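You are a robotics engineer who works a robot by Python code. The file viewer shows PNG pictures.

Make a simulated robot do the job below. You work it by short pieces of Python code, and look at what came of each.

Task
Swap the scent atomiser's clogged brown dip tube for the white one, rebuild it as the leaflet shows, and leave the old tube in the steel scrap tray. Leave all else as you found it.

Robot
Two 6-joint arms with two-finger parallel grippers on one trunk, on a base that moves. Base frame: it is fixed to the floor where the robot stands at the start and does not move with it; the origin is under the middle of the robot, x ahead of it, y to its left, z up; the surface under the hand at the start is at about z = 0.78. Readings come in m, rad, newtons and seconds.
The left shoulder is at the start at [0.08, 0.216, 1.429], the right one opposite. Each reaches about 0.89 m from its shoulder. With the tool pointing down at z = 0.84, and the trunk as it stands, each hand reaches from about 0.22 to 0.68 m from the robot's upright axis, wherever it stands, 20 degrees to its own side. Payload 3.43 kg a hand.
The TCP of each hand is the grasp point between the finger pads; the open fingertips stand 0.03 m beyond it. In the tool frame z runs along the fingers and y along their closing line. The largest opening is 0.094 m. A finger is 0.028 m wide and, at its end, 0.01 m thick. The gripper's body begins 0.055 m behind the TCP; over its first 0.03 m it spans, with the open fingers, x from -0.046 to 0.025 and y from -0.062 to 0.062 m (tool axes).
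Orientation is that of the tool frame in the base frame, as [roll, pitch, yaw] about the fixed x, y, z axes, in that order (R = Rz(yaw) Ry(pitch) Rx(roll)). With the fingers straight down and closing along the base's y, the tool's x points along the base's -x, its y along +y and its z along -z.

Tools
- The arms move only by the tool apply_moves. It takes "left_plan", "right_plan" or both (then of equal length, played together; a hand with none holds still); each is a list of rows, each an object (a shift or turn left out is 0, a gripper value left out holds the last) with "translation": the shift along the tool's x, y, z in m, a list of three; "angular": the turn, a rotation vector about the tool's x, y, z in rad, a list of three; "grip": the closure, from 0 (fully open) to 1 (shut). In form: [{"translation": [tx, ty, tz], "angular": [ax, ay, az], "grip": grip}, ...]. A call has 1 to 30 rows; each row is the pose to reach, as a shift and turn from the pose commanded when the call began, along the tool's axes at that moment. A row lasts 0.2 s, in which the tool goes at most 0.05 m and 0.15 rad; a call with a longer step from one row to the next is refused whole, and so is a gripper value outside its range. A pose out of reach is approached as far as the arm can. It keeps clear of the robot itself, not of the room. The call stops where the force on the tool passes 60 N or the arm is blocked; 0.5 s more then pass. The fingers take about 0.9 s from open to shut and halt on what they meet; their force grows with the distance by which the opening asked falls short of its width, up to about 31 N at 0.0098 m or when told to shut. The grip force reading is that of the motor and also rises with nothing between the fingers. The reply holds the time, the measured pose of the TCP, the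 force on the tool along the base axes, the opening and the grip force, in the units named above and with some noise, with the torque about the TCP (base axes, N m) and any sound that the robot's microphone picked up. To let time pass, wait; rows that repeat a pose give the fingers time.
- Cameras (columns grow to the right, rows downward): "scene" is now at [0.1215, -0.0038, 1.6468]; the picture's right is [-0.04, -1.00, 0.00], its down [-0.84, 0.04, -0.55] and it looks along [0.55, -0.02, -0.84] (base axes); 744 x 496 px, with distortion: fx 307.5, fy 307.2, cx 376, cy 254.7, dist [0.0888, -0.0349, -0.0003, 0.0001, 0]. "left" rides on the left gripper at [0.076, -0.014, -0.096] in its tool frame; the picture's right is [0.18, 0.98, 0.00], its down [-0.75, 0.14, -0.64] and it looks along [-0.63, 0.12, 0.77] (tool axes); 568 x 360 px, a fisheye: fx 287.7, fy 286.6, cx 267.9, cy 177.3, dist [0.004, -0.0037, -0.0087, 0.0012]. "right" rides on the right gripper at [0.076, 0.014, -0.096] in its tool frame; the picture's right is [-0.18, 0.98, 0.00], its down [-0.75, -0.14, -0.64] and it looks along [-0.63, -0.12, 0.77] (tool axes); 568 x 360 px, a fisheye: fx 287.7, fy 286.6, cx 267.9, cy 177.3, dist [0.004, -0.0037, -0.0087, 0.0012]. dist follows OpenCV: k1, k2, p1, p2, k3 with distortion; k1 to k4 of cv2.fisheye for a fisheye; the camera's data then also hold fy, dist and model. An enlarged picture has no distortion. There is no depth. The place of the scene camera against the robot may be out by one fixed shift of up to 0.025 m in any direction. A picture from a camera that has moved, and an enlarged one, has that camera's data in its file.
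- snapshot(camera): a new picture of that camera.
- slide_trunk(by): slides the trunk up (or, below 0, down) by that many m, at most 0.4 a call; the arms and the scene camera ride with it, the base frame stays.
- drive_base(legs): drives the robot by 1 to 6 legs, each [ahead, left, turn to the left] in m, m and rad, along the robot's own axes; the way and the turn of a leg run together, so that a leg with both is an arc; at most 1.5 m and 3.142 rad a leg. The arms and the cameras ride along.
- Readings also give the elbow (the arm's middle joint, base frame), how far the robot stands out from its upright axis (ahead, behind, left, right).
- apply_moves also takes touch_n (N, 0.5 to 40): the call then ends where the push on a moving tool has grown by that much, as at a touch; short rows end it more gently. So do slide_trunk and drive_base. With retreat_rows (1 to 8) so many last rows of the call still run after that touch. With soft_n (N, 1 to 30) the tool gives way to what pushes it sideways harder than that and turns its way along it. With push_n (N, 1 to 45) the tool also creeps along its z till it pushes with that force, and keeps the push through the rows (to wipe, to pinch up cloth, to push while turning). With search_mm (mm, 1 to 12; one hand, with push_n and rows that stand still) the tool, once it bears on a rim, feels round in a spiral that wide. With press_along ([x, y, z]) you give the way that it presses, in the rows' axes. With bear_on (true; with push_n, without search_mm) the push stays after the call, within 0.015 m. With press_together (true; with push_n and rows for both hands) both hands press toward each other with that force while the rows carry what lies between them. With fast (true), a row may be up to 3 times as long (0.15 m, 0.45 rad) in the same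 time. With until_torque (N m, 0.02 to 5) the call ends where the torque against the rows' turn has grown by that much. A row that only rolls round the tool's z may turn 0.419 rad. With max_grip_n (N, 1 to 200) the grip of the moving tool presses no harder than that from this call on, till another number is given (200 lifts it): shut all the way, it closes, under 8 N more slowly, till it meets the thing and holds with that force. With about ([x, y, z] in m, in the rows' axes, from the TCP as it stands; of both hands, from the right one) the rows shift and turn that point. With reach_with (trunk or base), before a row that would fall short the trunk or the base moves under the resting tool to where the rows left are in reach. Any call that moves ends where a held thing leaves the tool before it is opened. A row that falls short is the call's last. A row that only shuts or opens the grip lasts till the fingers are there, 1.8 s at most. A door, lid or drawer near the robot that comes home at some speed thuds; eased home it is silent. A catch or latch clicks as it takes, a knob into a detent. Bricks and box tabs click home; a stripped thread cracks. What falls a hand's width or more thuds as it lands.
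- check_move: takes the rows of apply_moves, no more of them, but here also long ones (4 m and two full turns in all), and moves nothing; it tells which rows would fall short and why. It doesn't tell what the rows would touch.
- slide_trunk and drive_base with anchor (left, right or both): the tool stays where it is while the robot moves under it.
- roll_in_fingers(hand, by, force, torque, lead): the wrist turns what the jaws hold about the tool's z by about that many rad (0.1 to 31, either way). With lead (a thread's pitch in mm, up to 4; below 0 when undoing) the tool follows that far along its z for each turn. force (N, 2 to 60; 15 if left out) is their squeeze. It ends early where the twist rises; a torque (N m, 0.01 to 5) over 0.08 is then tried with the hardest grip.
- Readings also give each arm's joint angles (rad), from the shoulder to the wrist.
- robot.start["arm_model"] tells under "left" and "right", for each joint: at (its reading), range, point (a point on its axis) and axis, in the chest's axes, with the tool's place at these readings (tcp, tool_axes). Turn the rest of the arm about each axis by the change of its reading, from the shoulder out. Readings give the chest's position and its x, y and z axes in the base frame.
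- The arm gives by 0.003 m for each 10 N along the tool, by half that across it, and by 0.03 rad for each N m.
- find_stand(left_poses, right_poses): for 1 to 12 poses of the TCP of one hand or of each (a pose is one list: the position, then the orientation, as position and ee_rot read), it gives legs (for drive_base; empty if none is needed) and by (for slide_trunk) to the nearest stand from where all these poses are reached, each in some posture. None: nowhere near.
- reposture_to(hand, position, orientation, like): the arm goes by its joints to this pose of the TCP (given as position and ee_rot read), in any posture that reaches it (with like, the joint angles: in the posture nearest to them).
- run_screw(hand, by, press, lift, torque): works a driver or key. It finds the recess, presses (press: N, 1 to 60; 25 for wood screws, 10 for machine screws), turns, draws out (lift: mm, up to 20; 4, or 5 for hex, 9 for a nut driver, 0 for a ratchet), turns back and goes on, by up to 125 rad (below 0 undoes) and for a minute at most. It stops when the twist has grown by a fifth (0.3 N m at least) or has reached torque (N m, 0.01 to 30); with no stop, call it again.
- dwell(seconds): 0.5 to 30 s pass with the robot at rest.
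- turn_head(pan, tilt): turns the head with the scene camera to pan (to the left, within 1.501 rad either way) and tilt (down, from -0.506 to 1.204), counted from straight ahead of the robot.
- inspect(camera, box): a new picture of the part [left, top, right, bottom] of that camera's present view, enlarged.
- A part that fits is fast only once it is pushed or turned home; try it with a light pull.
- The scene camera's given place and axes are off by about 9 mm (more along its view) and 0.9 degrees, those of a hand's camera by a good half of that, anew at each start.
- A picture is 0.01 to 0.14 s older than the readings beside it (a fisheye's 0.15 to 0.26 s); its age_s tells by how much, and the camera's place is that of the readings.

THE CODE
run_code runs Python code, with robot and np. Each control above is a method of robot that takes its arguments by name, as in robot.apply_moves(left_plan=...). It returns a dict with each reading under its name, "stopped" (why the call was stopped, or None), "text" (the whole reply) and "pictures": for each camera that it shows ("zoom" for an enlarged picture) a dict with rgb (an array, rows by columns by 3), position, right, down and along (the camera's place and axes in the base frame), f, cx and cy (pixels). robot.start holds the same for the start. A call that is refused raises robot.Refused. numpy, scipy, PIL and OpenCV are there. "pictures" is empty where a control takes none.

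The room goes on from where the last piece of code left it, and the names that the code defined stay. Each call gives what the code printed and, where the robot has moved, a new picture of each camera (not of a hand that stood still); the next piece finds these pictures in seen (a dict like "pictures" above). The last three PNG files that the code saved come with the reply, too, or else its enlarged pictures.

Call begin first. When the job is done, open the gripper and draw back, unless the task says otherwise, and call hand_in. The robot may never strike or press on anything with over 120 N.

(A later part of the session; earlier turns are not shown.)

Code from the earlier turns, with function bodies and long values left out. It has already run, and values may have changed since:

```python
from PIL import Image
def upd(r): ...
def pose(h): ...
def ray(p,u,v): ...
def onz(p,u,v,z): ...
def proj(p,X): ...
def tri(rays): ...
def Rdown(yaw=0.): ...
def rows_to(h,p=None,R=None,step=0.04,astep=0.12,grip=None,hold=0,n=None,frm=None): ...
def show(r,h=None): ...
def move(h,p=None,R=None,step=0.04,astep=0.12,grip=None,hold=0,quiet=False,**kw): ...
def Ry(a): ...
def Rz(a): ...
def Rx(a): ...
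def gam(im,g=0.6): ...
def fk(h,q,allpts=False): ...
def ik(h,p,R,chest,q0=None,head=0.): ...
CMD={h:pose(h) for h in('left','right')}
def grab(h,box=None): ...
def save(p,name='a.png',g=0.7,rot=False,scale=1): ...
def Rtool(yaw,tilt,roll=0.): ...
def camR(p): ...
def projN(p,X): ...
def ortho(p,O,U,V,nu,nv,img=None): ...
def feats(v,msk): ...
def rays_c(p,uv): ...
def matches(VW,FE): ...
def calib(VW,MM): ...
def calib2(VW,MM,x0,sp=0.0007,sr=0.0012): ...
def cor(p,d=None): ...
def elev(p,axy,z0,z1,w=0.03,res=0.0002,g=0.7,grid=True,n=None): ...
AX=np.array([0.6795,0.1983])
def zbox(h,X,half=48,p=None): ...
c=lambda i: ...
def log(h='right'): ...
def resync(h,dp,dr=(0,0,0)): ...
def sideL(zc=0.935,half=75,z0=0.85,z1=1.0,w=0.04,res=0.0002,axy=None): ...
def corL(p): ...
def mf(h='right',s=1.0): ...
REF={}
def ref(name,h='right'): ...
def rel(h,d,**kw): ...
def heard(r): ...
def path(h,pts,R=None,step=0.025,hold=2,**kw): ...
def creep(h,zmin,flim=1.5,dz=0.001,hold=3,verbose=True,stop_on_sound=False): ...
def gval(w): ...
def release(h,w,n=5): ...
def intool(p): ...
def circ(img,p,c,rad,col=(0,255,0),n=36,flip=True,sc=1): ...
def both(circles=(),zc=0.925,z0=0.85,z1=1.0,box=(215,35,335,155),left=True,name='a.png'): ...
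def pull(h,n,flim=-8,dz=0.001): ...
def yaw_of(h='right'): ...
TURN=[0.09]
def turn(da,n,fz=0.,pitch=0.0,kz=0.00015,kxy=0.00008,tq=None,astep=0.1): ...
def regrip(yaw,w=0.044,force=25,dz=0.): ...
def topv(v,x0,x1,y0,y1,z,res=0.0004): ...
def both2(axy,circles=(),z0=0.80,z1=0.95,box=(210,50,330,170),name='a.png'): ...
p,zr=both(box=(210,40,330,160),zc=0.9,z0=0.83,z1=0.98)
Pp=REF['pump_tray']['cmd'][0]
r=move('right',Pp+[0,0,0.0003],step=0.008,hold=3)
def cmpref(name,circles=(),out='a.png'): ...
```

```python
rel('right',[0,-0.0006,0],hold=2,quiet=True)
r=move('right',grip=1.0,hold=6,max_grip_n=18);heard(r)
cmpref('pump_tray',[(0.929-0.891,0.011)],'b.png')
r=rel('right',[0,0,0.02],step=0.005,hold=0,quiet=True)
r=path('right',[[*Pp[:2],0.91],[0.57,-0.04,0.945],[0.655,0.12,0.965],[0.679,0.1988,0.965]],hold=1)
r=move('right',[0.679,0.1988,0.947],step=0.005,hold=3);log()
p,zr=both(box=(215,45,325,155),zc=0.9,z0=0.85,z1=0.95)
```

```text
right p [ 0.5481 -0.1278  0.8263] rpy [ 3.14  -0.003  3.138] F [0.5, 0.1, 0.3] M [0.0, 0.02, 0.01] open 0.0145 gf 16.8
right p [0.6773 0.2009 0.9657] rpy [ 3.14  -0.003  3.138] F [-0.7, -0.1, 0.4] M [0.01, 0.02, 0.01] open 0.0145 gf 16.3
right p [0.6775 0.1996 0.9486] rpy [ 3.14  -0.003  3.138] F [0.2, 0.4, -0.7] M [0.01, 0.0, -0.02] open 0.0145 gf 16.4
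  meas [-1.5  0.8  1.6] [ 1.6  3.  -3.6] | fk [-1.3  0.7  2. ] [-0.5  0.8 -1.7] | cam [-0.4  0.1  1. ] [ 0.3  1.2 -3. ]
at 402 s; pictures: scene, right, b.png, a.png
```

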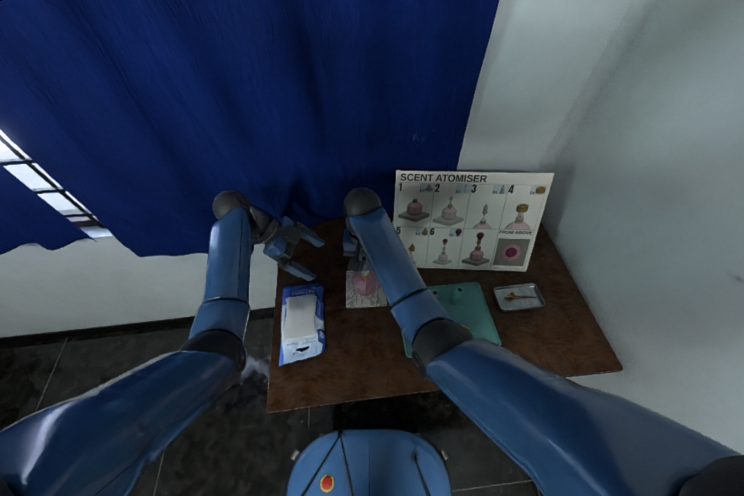

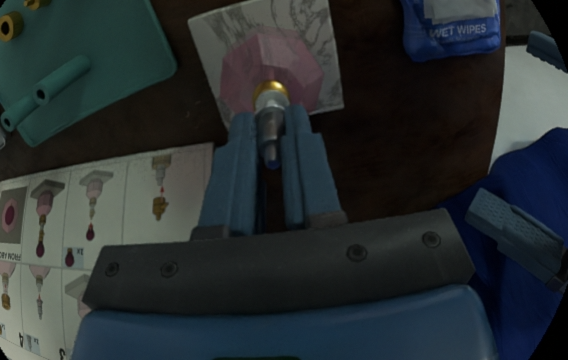

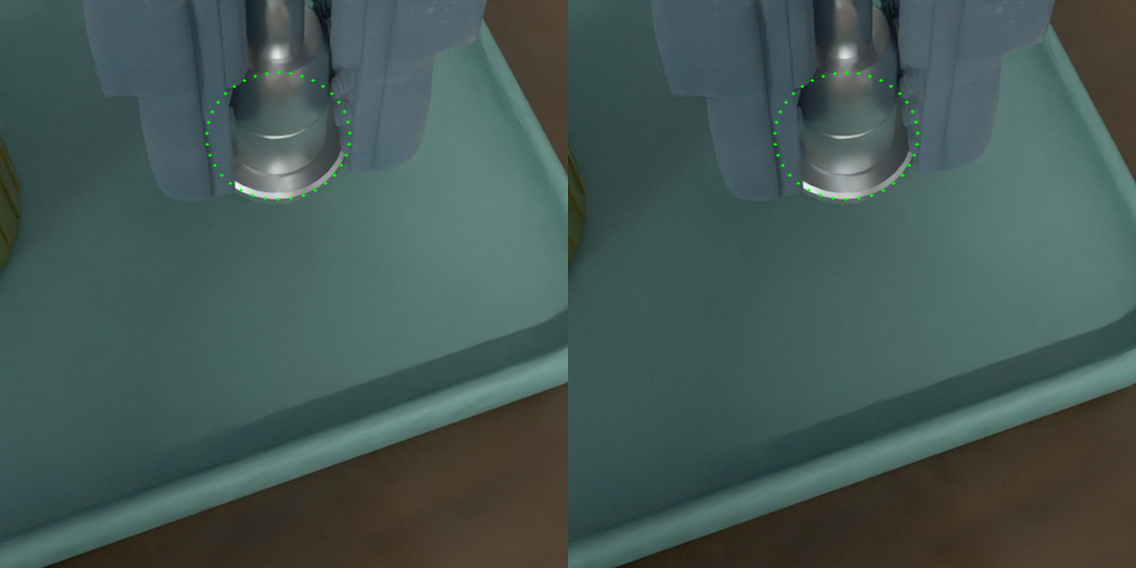

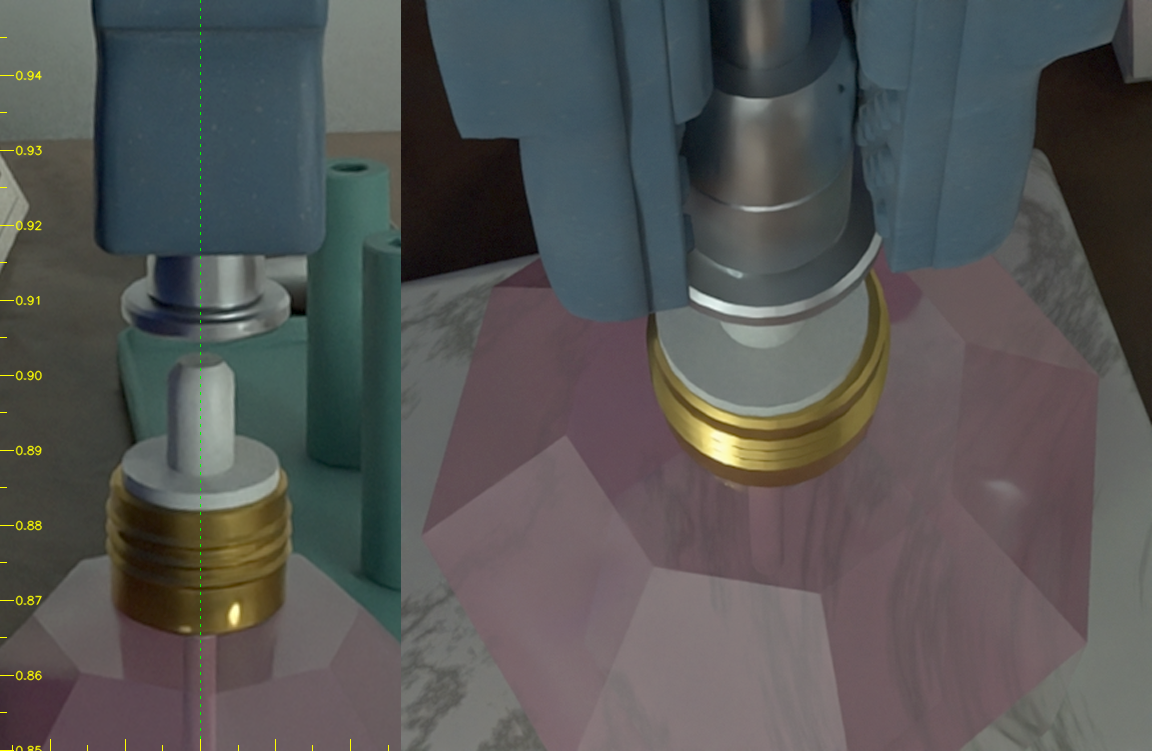

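```python
rel('right',[0.0005,0,-0.002],hold=2,quiet=True)
F=creep('right',0.9335,1.5,dz=0.002)
if F is None: creep('right',0.924,3,dz=0.001)
p,zr=both(box=(215,45,325,155),zc=0.9,z0=0.85,z1=0.95)
```

```text
z 0.9430 [0.6789, 0.1996, 0.9426] [-0.1   0.04 -0.25] [0.02, 0.03, 0.01] 0.0145  
  z 0.9410 [0.6787, 0.1985, 0.941] [ 0.16  0.35 -0.03] [0.0, -0.03, 0.0] 0.0145  
  z 0.9390 [0.6802, 0.2003, 0.9376] [ 0.18 -0.42 -0.33] [0.0, 0.01, -0.01] 0.0145  
  z 0.9370 [0.6809, 0.1987, 0.937] [-0.42 -0.24  0.13] [-0.01, 0.01, 0.0] 0.0145  
  z 0.9350 [0.6799, 0.1986, 0.9356] [-0.28  0.01 -0.18] [0.0, 0.0, -0.01] 0.0145  
  z 0.9330 [0.6793, 0.1997, 0.9336] [ 0.12 -0.25 -0.12] [-0.06, 0.03, -0.01] 0.0145  
  z 0.9320 [0.6793, 0.198, 0.9315] [-0.2   0.05 -0.55] [0.02, 0.02, -0.02] 0.0145  
  z 0.9310 [0.6794, 0.198, 0.9316] [-0.07  0.28 -0.18] [-0.01, 0.03, 0.0] 0.0145  
  z 0.9300 [0.6785, 0.1985, 0.9305] [-0.52 -0.1  -0.07] [0.03, 0.02, -0.02] 0.0145  
  z 0.9290 [0.6802, 0.1998, 0.9292] [-0.18  0.13 -0.1 ] [-0.03, 0.01, -0.01] 0.0145  
  z 0.9280 [0.6799, 0.1986, 0.9284] [ 0.    0.01 -0.46] [0.01, -0.01, 0.0] 0.0145  
  z 0.9270 [0.6799, 0.199, 0.928] [-0.51 -1.65  2.38] [-0.07, 0.01, 0.0] 0.0145  
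  z 0.9260 [0.6798, 0.199, 0.928] [-0.94 -1.18  3.28] [-0.05, 0.02, 0.01] 0.0145
at 414 s; pictures: scene, right, a.png
```

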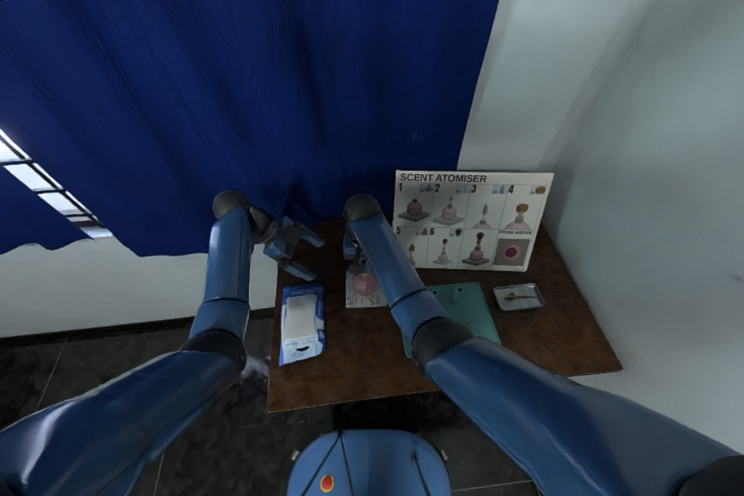

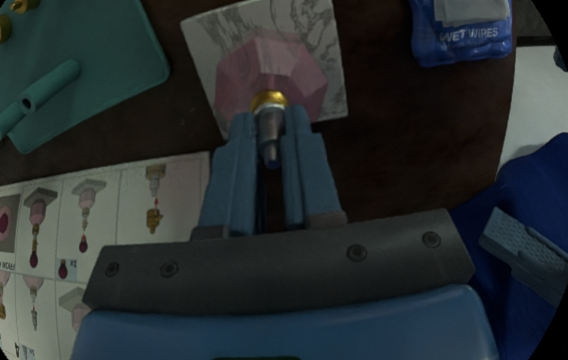

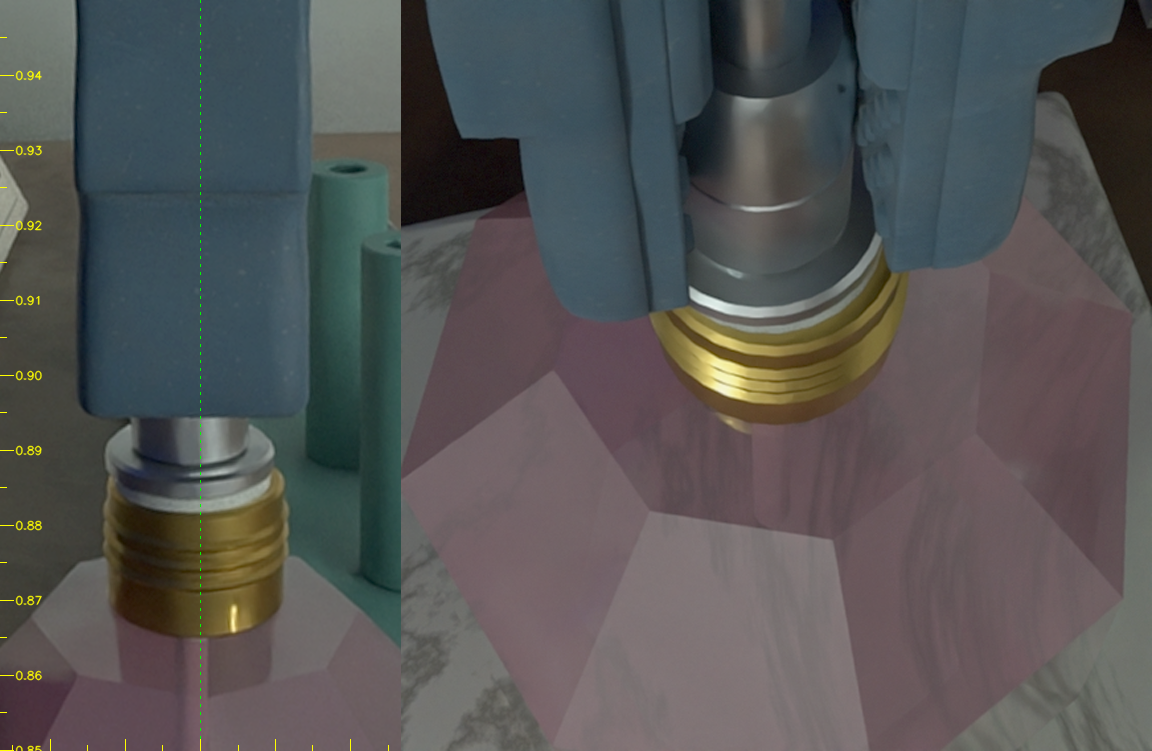

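```python
r=rel('right',[-0.0003,-0.0005,0.0017],hold=3);print(r['right_mean force'])
p,zr=both(box=(215,45,325,155),zc=0.9,z0=0.85,z1=0.95,name='b.png')
release('right',0.03)
r=move('right',[*CMD['right'][0][:2],0.972],step=0.008,hold=2);heard(r)
p,zr=both(box=(210,40,330,160),zc=0.9,z0=0.85,z1=0.95)
```

```text
right p [0.6792 0.1988 0.9282] rpy [ 3.14  -0.003  3.138] F [-1.0, -0.1, 2.0] M [-0.03, 0.0, 0.0] open 0.0145 gf 16.6
[-0.54, -0.08, 1.21]
right p [0.6803 0.1991 0.928 ] rpy [-3.141 -0.003  3.139] F [-0.1, 0.6, 0.4] M [0.0, -0.02, 0.0] open 0.03 gf 0.1
right p [0.6799 0.1975 0.9735] rpy [-3.141 -0.003  3.139] F [0.5, 0.1, 0.3] M [0.01, 0.0, -0.01] open 0.03 gf 0.1
at 419 s; pictures: scene, right, b.png, a.png
```

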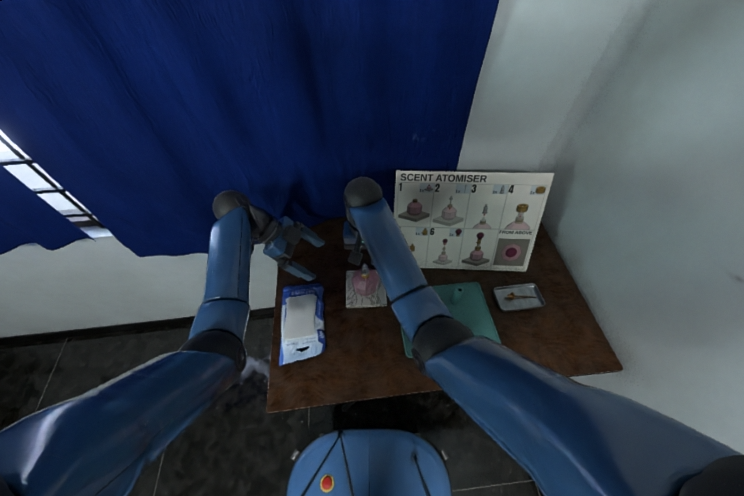

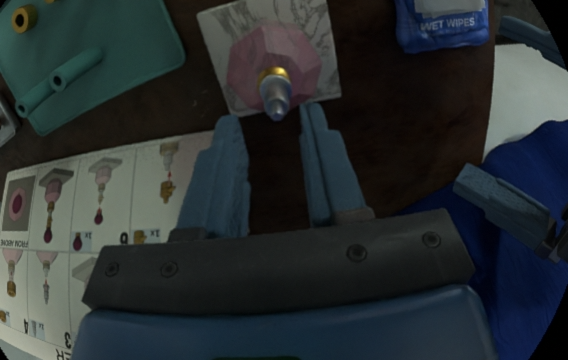

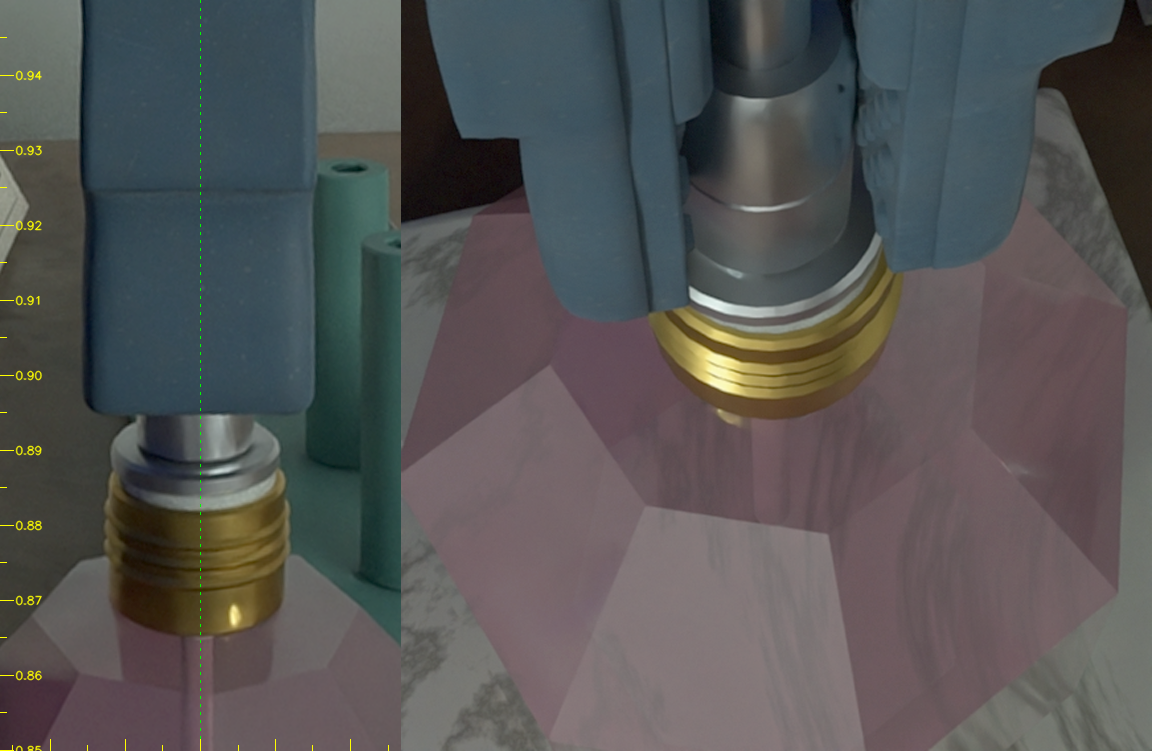

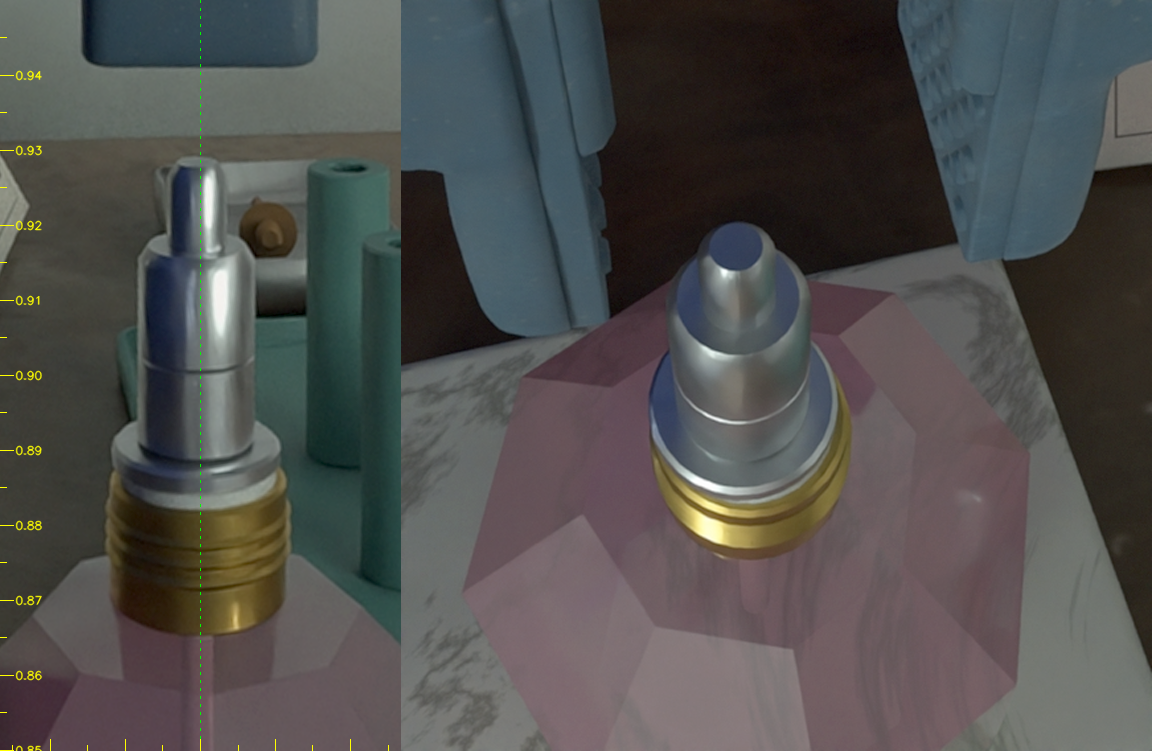

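```python
Pc=REF['collar_tray']['cmd'][0];print(Pc)
r=move('right',grip=gval(0.045),hold=1,quiet=True)
r=path('right',[[0.655,0.12,0.975],[0.58,-0.02,0.94],[*Pc[:2],0.91],[*Pc[:2],0.86]],hold=1)
r=move('right',Pc+[0,0,0.0],step=0.008,hold=3);log()
cmpref('collar_tray',[(0.018,0.0165)])
```

```text
[ 0.545 -0.072  0.822]
right p [ 0.5424 -0.0721  0.8616] rpy [-3.141 -0.003  3.139] F [-0.6, 0.2, 0.7] M [-0.02, 0.01, -0.04] open 0.0448 gf 0.0
right p [ 0.5415 -0.0711  0.8246] rpy [-3.139 -0.003  3.139] F [-0.5, -0.7, 0.8] M [-0.01, 0.0, 0.01] open 0.0448 gf 0.1
  meas [-3.5  0.9  2.6] [-2.6  3.  -2.6] | fk [-2.5  0.4  1. ] [-1.5  4.1 -3.7] | cam [-1.3  0.3  1.2] [-2.2  3.7 -3.5]
at 425 s; pictures: scene, right, a.png
```

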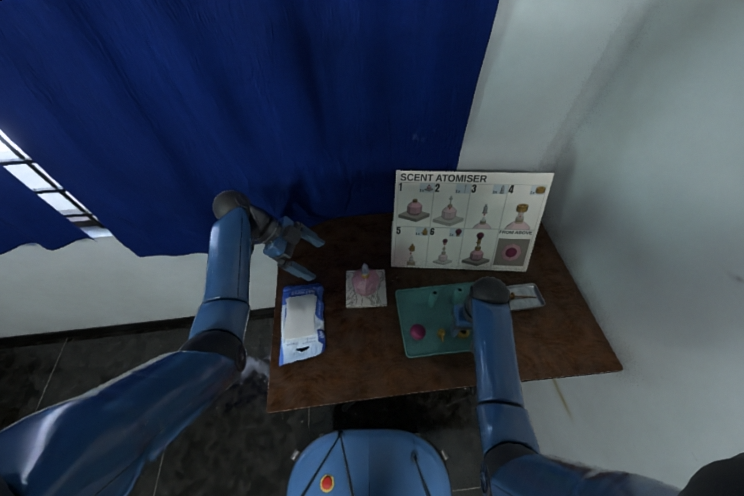

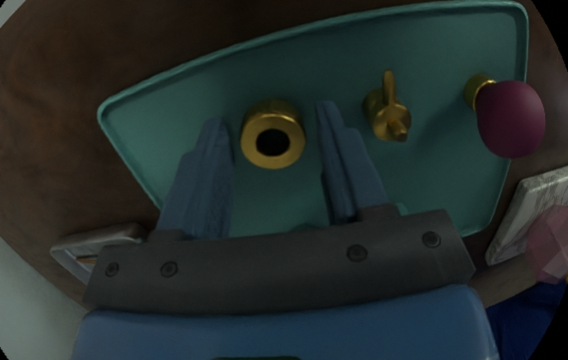

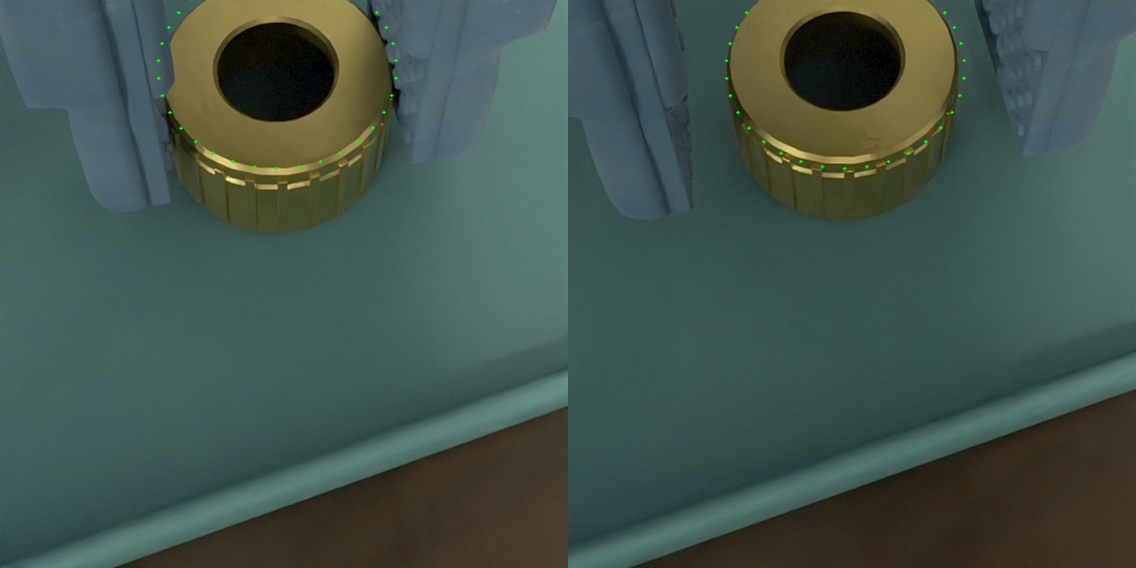

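```python
rel('right',[0.0013,0,0],hold=3,quiet=True)
r=move('right',grip=1.0,hold=6,max_grip_n=25);heard(r)
cmpref('collar_tray',[(0.018,0.0165)],'b.png')
r=rel('right',[0,0,0.02],step=0.005,hold=0,quiet=True)
r=path('right',[[*Pc[:2],0.91],[0.58,-0.02,0.945],[0.655,0.12,0.985],[0.679,0.1985,0.985]],hold=1)
r=move('right',R=Rdown(1.57),astep=0.15,hold=1)
r=move('right',[0.6795,0.1985,0.970],step=0.005,hold=3);log()
p,zr=both(box=(210,45,330,165),zc=0.91,z0=0.86,z1=0.96)
```

```text
right p [ 0.5437 -0.0707  0.8246] rpy [-3.139 -0.005  3.139] F [0.3, 0.0, 0.9] M [-0.02, 0.01, 0.0] open 0.032 gf 23.7
right p [0.6803 0.1987 0.9846] rpy [-3.141 -0.003  3.139] F [-0.7, 0.3, 0.0] M [0.02, -0.02, 0.02] open 0.032 gf 23.5
right p [0.6789 0.1966 0.9866] rpy [-3.141  0.003 -1.578] F [-0.4, 0.3, -0.7] M [0.0, 0.0, 0.01] open 0.032 gf 23.7
right p [0.6805 0.1975 0.9708] rpy [-3.141  0.003 -1.58 ] F [-0.5, 0.2, -1.3] M [-0.03, 0.0, 0.0] open 0.032 gf 23.4
  meas [ 1.  -1.   0.8] [ 3.  -0.6 -8.4] | fk [ 0.  -0.3  1. ] [ 2.9 -1.9 -7.2] | cam [-0.  -0.6 -0.2] [ 2.4 -0.  -7.8]
at 438 s; pictures: scene, right, b.png, a.png
```

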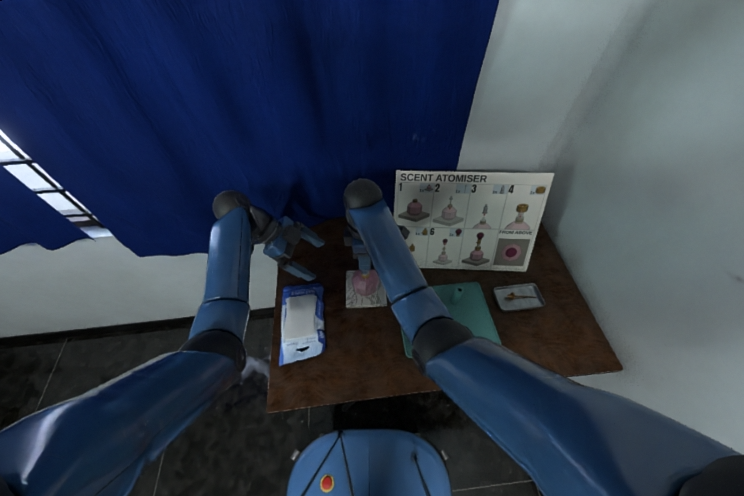

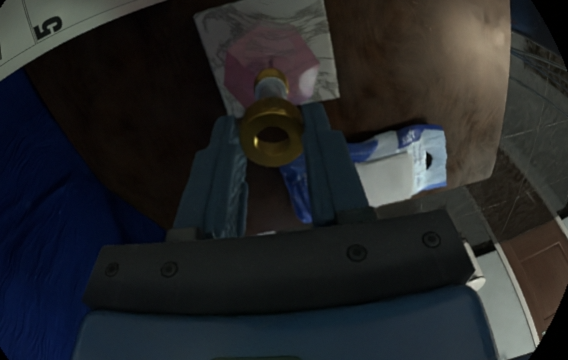

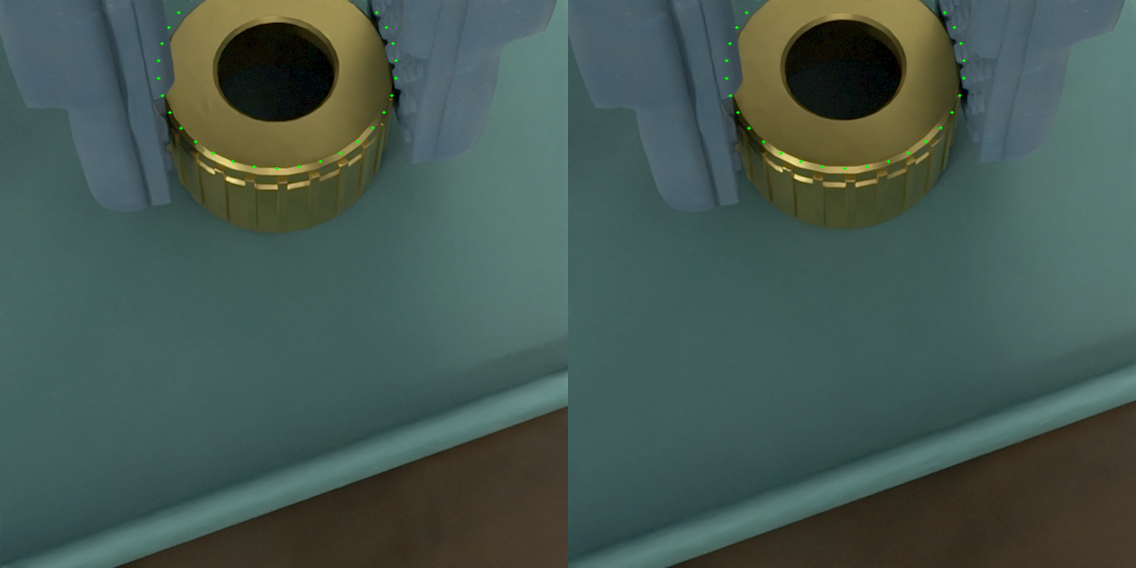

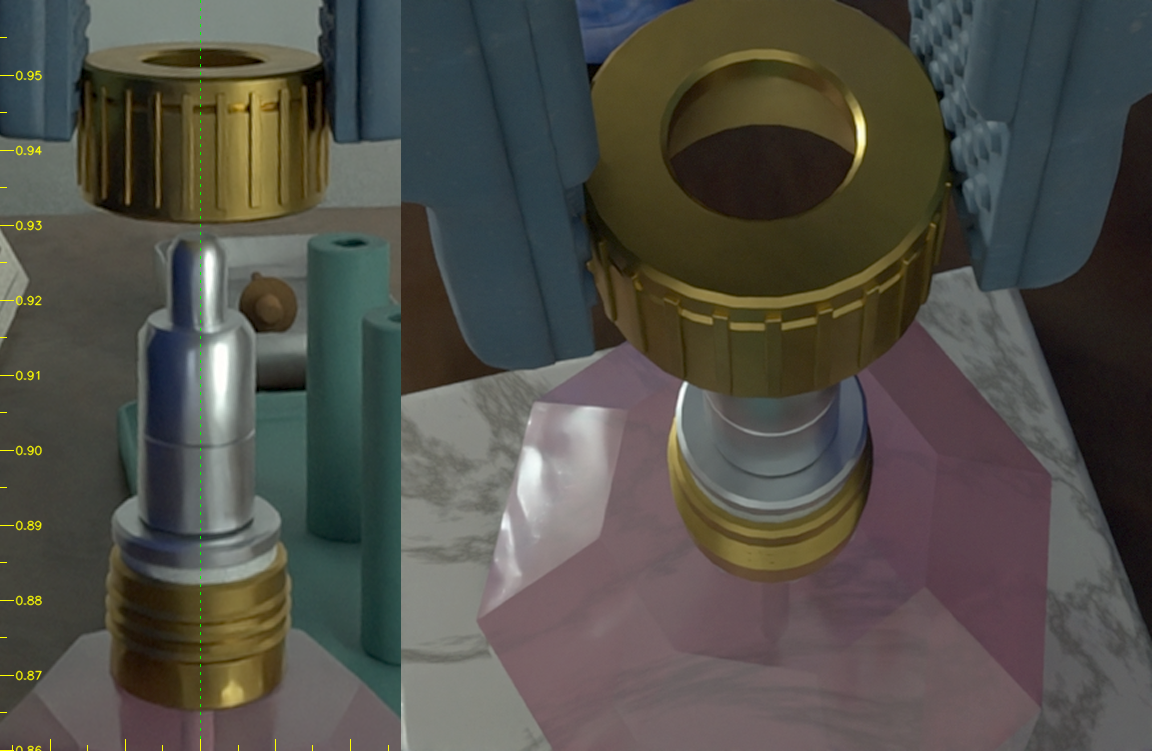

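```python
r=move('right',[0.6795,0.1988,0.972],Rdown(0.0),astep=0.15,hold=1)
r=move('right',[0.6795,0.1988,0.952],step=0.004,hold=3);log();print(r['right_mean force'])
p,zr=both(box=(210,45,330,165),zc=0.91,z0=0.86,z1=0.96)
```

```text
right p [0.6784 0.1991 0.9722] rpy [-3.141  0.     3.138] F [0.1, -0.2, -0.2] M [-0.01, 0.02, -0.01] open 0.032 gf 23.3
right p [0.6805 0.1995 0.9543] rpy [-3.141  0.     3.139] F [-0.7, -0.7, -0.7] M [0.0, 0.0, 0.0] open 0.032 gf 23.2
  meas [1.  0.7 2.3] [-0.6  0.  -2.6] | fk [-0.2  0.3  0.5] [-2.6  0.8 -0.1] | cam [ 0.5 -0.7  0.9] [-1.2  1.2  1.3]
[0.13, -0.16, -0.07]
at 442 s; pictures: scene, right, a.png
```

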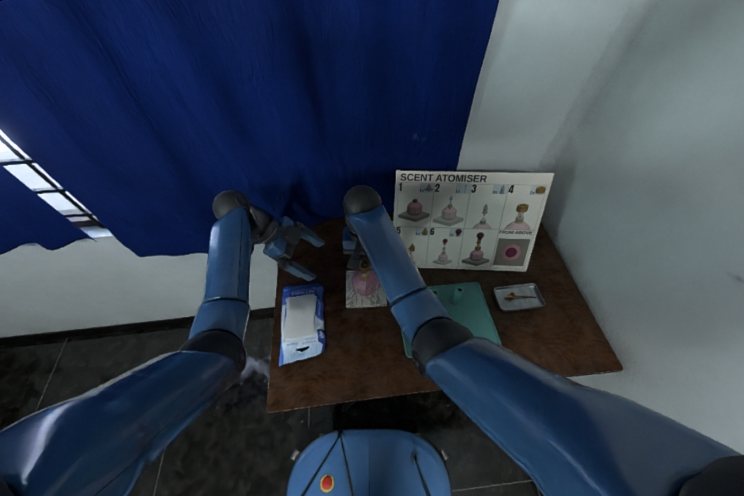

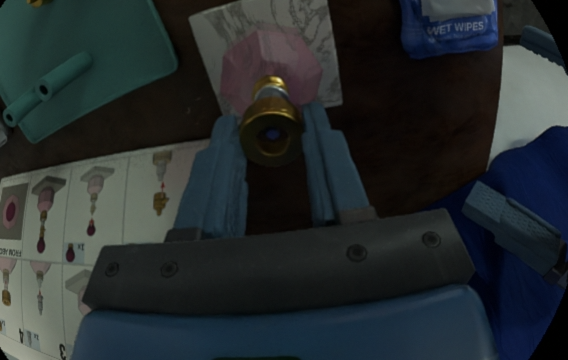

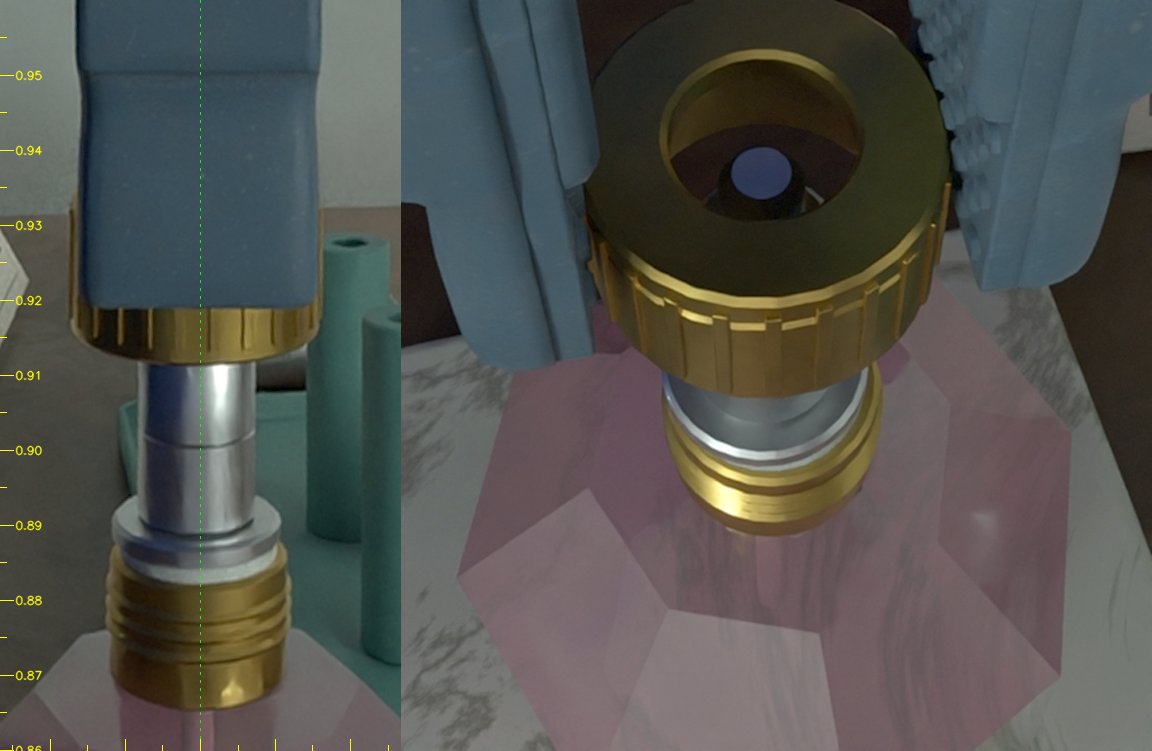

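```python
F=creep('right',0.929,1.5,dz=0.003)
p,zr=both(box=(210,55,330,175),zc=0.91,z0=0.86,z1=0.96,name='b.png')
if F is None: creep('right',0.914,2.5,dz=0.001)
p,zr=both(box=(210,55,330,175),zc=0.91,z0=0.86,z1=0.96)
```

```text
z 0.9490 [0.6794, 0.1992, 0.9485] [ 0.06 -0.12 -0.15] [0.0, -0.02, 0.0] 0.032  
  z 0.9460 [0.6804, 0.1992, 0.9474] [ 0.13 -0.09 -0.15] [-0.02, -0.02, -0.01] 0.032  
  z 0.9430 [0.6791, 0.2002, 0.944] [-0.2  -0.15 -0.14] [-0.02, -0.03, -0.05] 0.032  
  z 0.9400 [0.6802, 0.1989, 0.9404] [-0.09  0.1  -0.3 ] [0.0, 0.02, 0.0] 0.032  
  z 0.9370 [0.6794, 0.1998, 0.9382] [ 0.22  0.06 -0.31] [-0.01, -0.01, 0.0] 0.032  
  z 0.9340 [0.6795, 0.198, 0.9353] [-0.04  0.09 -0.66] [0.03, 0.01, 0.04] 0.032  
  z 0.9310 [0.6791, 0.1997, 0.9326] [ 0.   -0.01 -0.45] [0.0, -0.01, 0.01] 0.032  
  z 0.9280 [0.6793, 0.1997, 0.9286] [ 0.24  0.15 -0.27] [0.01, 0.03, -0.03] 0.032  
  z 0.9270 [0.6793, 0.1978, 0.9282] [-0.04  0.04 -0.38] [-0.01, -0.01, -0.01] 0.032  
  z 0.9260 [0.6805, 0.1982, 0.9265] [ 0.16 -0.16 -0.19] [-0.01, -0.02, 0.05] 0.032  
  z 0.9250 [0.6791, 0.1993, 0.9257] [ 0.2  -0.22 -0.09] [0.02, 0.04, -0.04] 0.032  
  z 0.9240 [0.6794, 0.1993, 0.9254] [-0.11  0.03 -0.43] [0.01, -0.02, 0.02] 0.032  
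  z 0.9230 [0.6788, 0.199, 0.9236] [ 0.14 -0.03 -0.29] [0.0, 0.03, 0.01] 0.032  
  z 0.9220 [0.6782, 0.1989, 0.9225] [-0.1   0.01 -0.09] [-0.01, 0.0, 0.02] 0.032  
  z 0.9210 [0.6794, 0.1979, 0.9211] [-0.19  0.03 -0.45] [-0.03, 0.0, -0.03] 0.032  
  z 0.9200 [0.6793, 0.1991, 0.9201] [-0.19 -0.04 -0.23] [-0.01, 0.01, 0.0] 0.032  
  z 0.9190 [0.6792, 0.1985, 0.9193] [-0.86 -0.16 -0.22] [0.0, 0.04, 0.02] 0.032  
  z 0.9180 [0.6785, 0.1989, 0.9178] [-2.18 -0.3   0.58] [0.03, 0.06, 0.0] 0.032  
  z 0.9170 [0.6785, 0.1989, 0.9179] [-1.61 -0.33  2.73] [0.03, 0.08, -0.01] 0.032
at 459 s; pictures: scene, right, b.png, a.png
```

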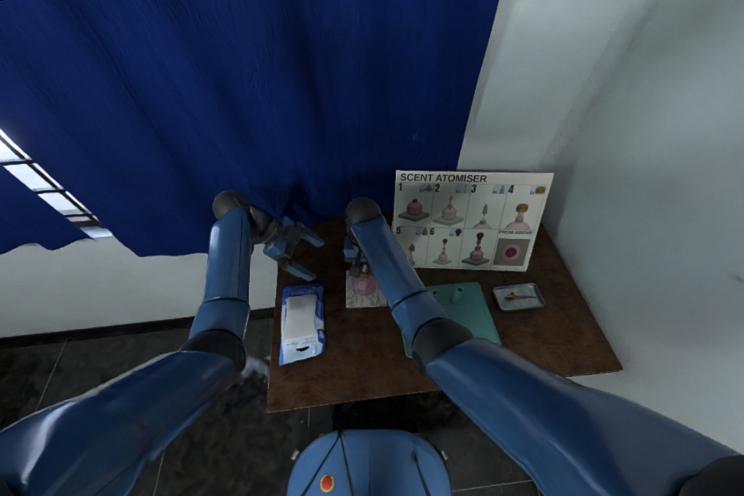

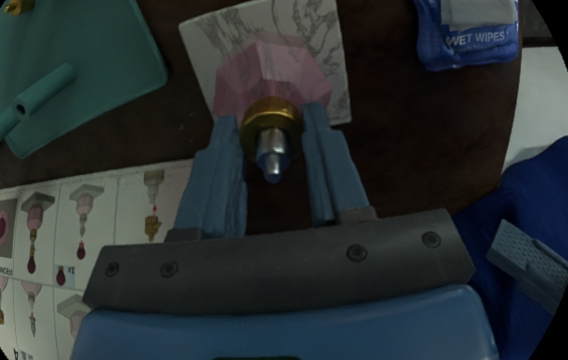

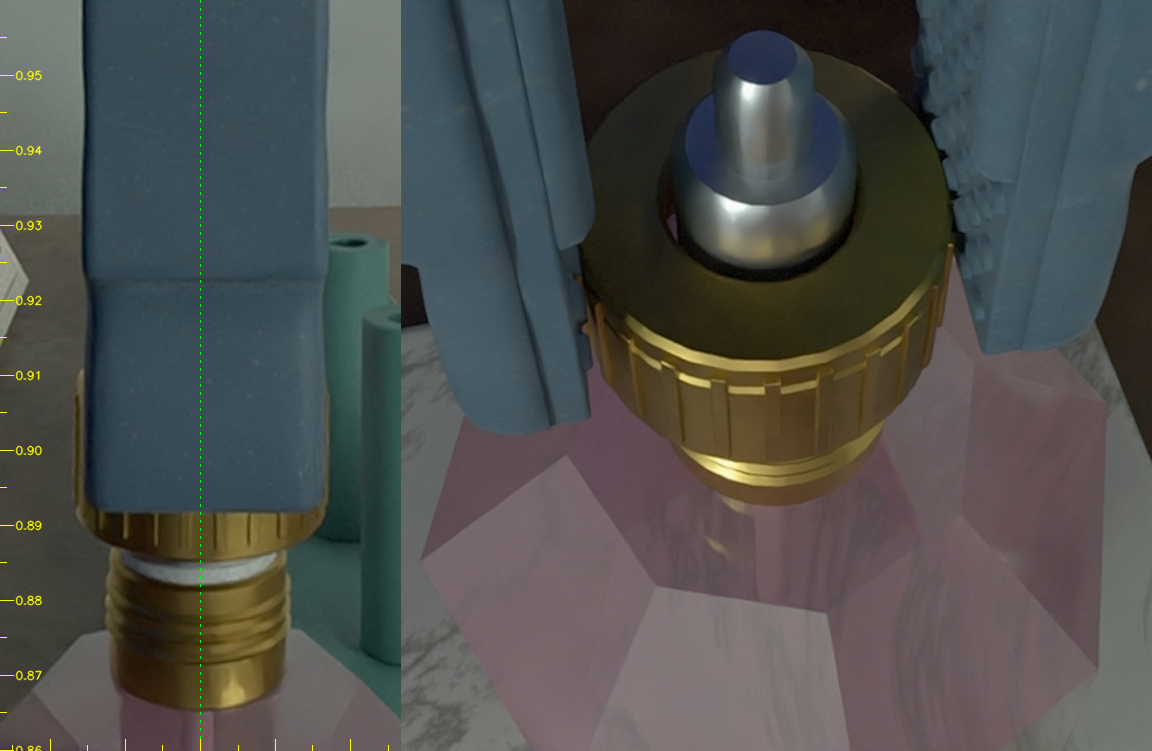

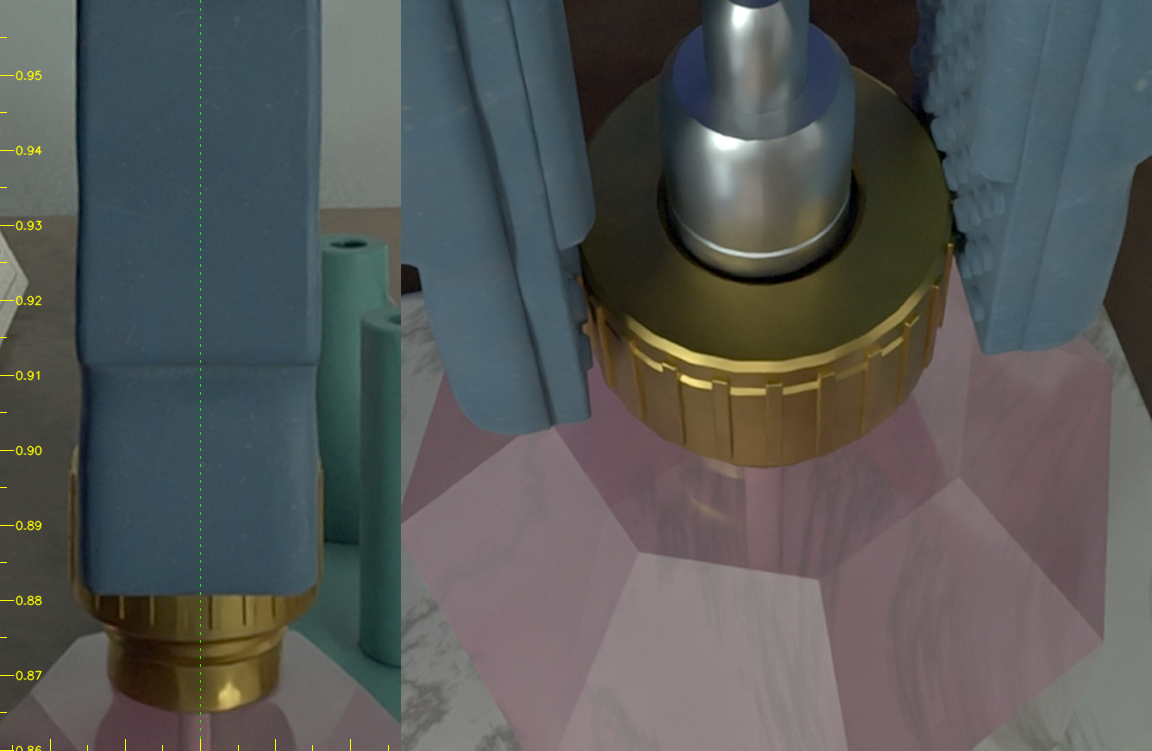

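```python
TURN[0]=0
rel('right',[-0.0002,0,0],hold=1,quiet=True)
turn(-0.2,3,fz=2,pitch=0.003,tq=0.12,astep=0.1,kxy=0.00005)
regrip(1.8,dz=0.0003)
turn(-0.35,6,fz=2,pitch=0.003,tq=0.12,astep=0.12,kxy=0.00005)
r=move('right',grip=gval(0.044),hold=2,quiet=True)
r=move('right',R=Rdown(1.8),astep=0.25,hold=2,quiet=True)
p,zr=both(box=(200,60,340,200),zc=0.9,z0=0.83,z1=0.98)
```

```text
tot -0.20 yaw -0.20 [0.6792 0.1988 0.917 ] [0.6785, 0.1989, 0.9178] [-1.56 -0.85  2.45] [0.05, 0.04, -0.03] 0.032  
  tot -0.40 yaw -0.40 [0.6791 0.1987 0.917 ] [0.6785, 0.1989, 0.9177] [-1.42 -1.07  3.16] [-0.03, 0.02, 0.03] 0.032  
  tot -0.60 yaw -0.60 [0.6791 0.1987 0.9171] [0.6786, 0.199, 0.9176] [-0.9  -0.2   1.23] [0.0, 0.01, 0.0] 0.032  
regrip [2.42, 1.08, 0.28] 0.0312 [0.6775, 0.1999, 0.9173]
  tot -0.95 yaw 1.45 [0.6792 0.1987 0.9169] [0.6778, 0.1999, 0.9172] [4.57 2.   0.24] [-0.03, 0.1, 0.06] 0.0312  
  tot -1.30 yaw 1.10 [0.6794 0.1988 0.9165] [0.6796, 0.1993, 0.9183] [4.31 2.23 0.02] [0.04, 0.02, 0.02] 0.0312  
  tot -1.65 yaw 0.75 [0.6796 0.199  0.916 ] [0.6799, 0.199, 0.9182] [1.69 1.66 2.78] [0.04, 0.05, 0.01] 0.0312  
  tot -2.00 yaw 0.40 [0.6797 0.199  0.916 ] [0.6802, 0.1988, 0.9174] [ 1.72 -0.27  4.75] [-0.04, 0.0, 0.04] 0.0312  
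  tot -2.35 yaw 0.05 [0.6798 0.199  0.9162] [0.6804, 0.1986, 0.9173] [ 2.57 -0.5   0.92] [0.03, -0.01, 0.0] 0.0312  
  tot -2.70 yaw -0.30 [0.6799 0.199  0.9159] [0.6803, 0.1987, 0.9163] [ 2.59 -2.24  1.34] [0.04, -0.06, 0.03] 0.0312
at 480 s; pictures: scene, right, a.png
```

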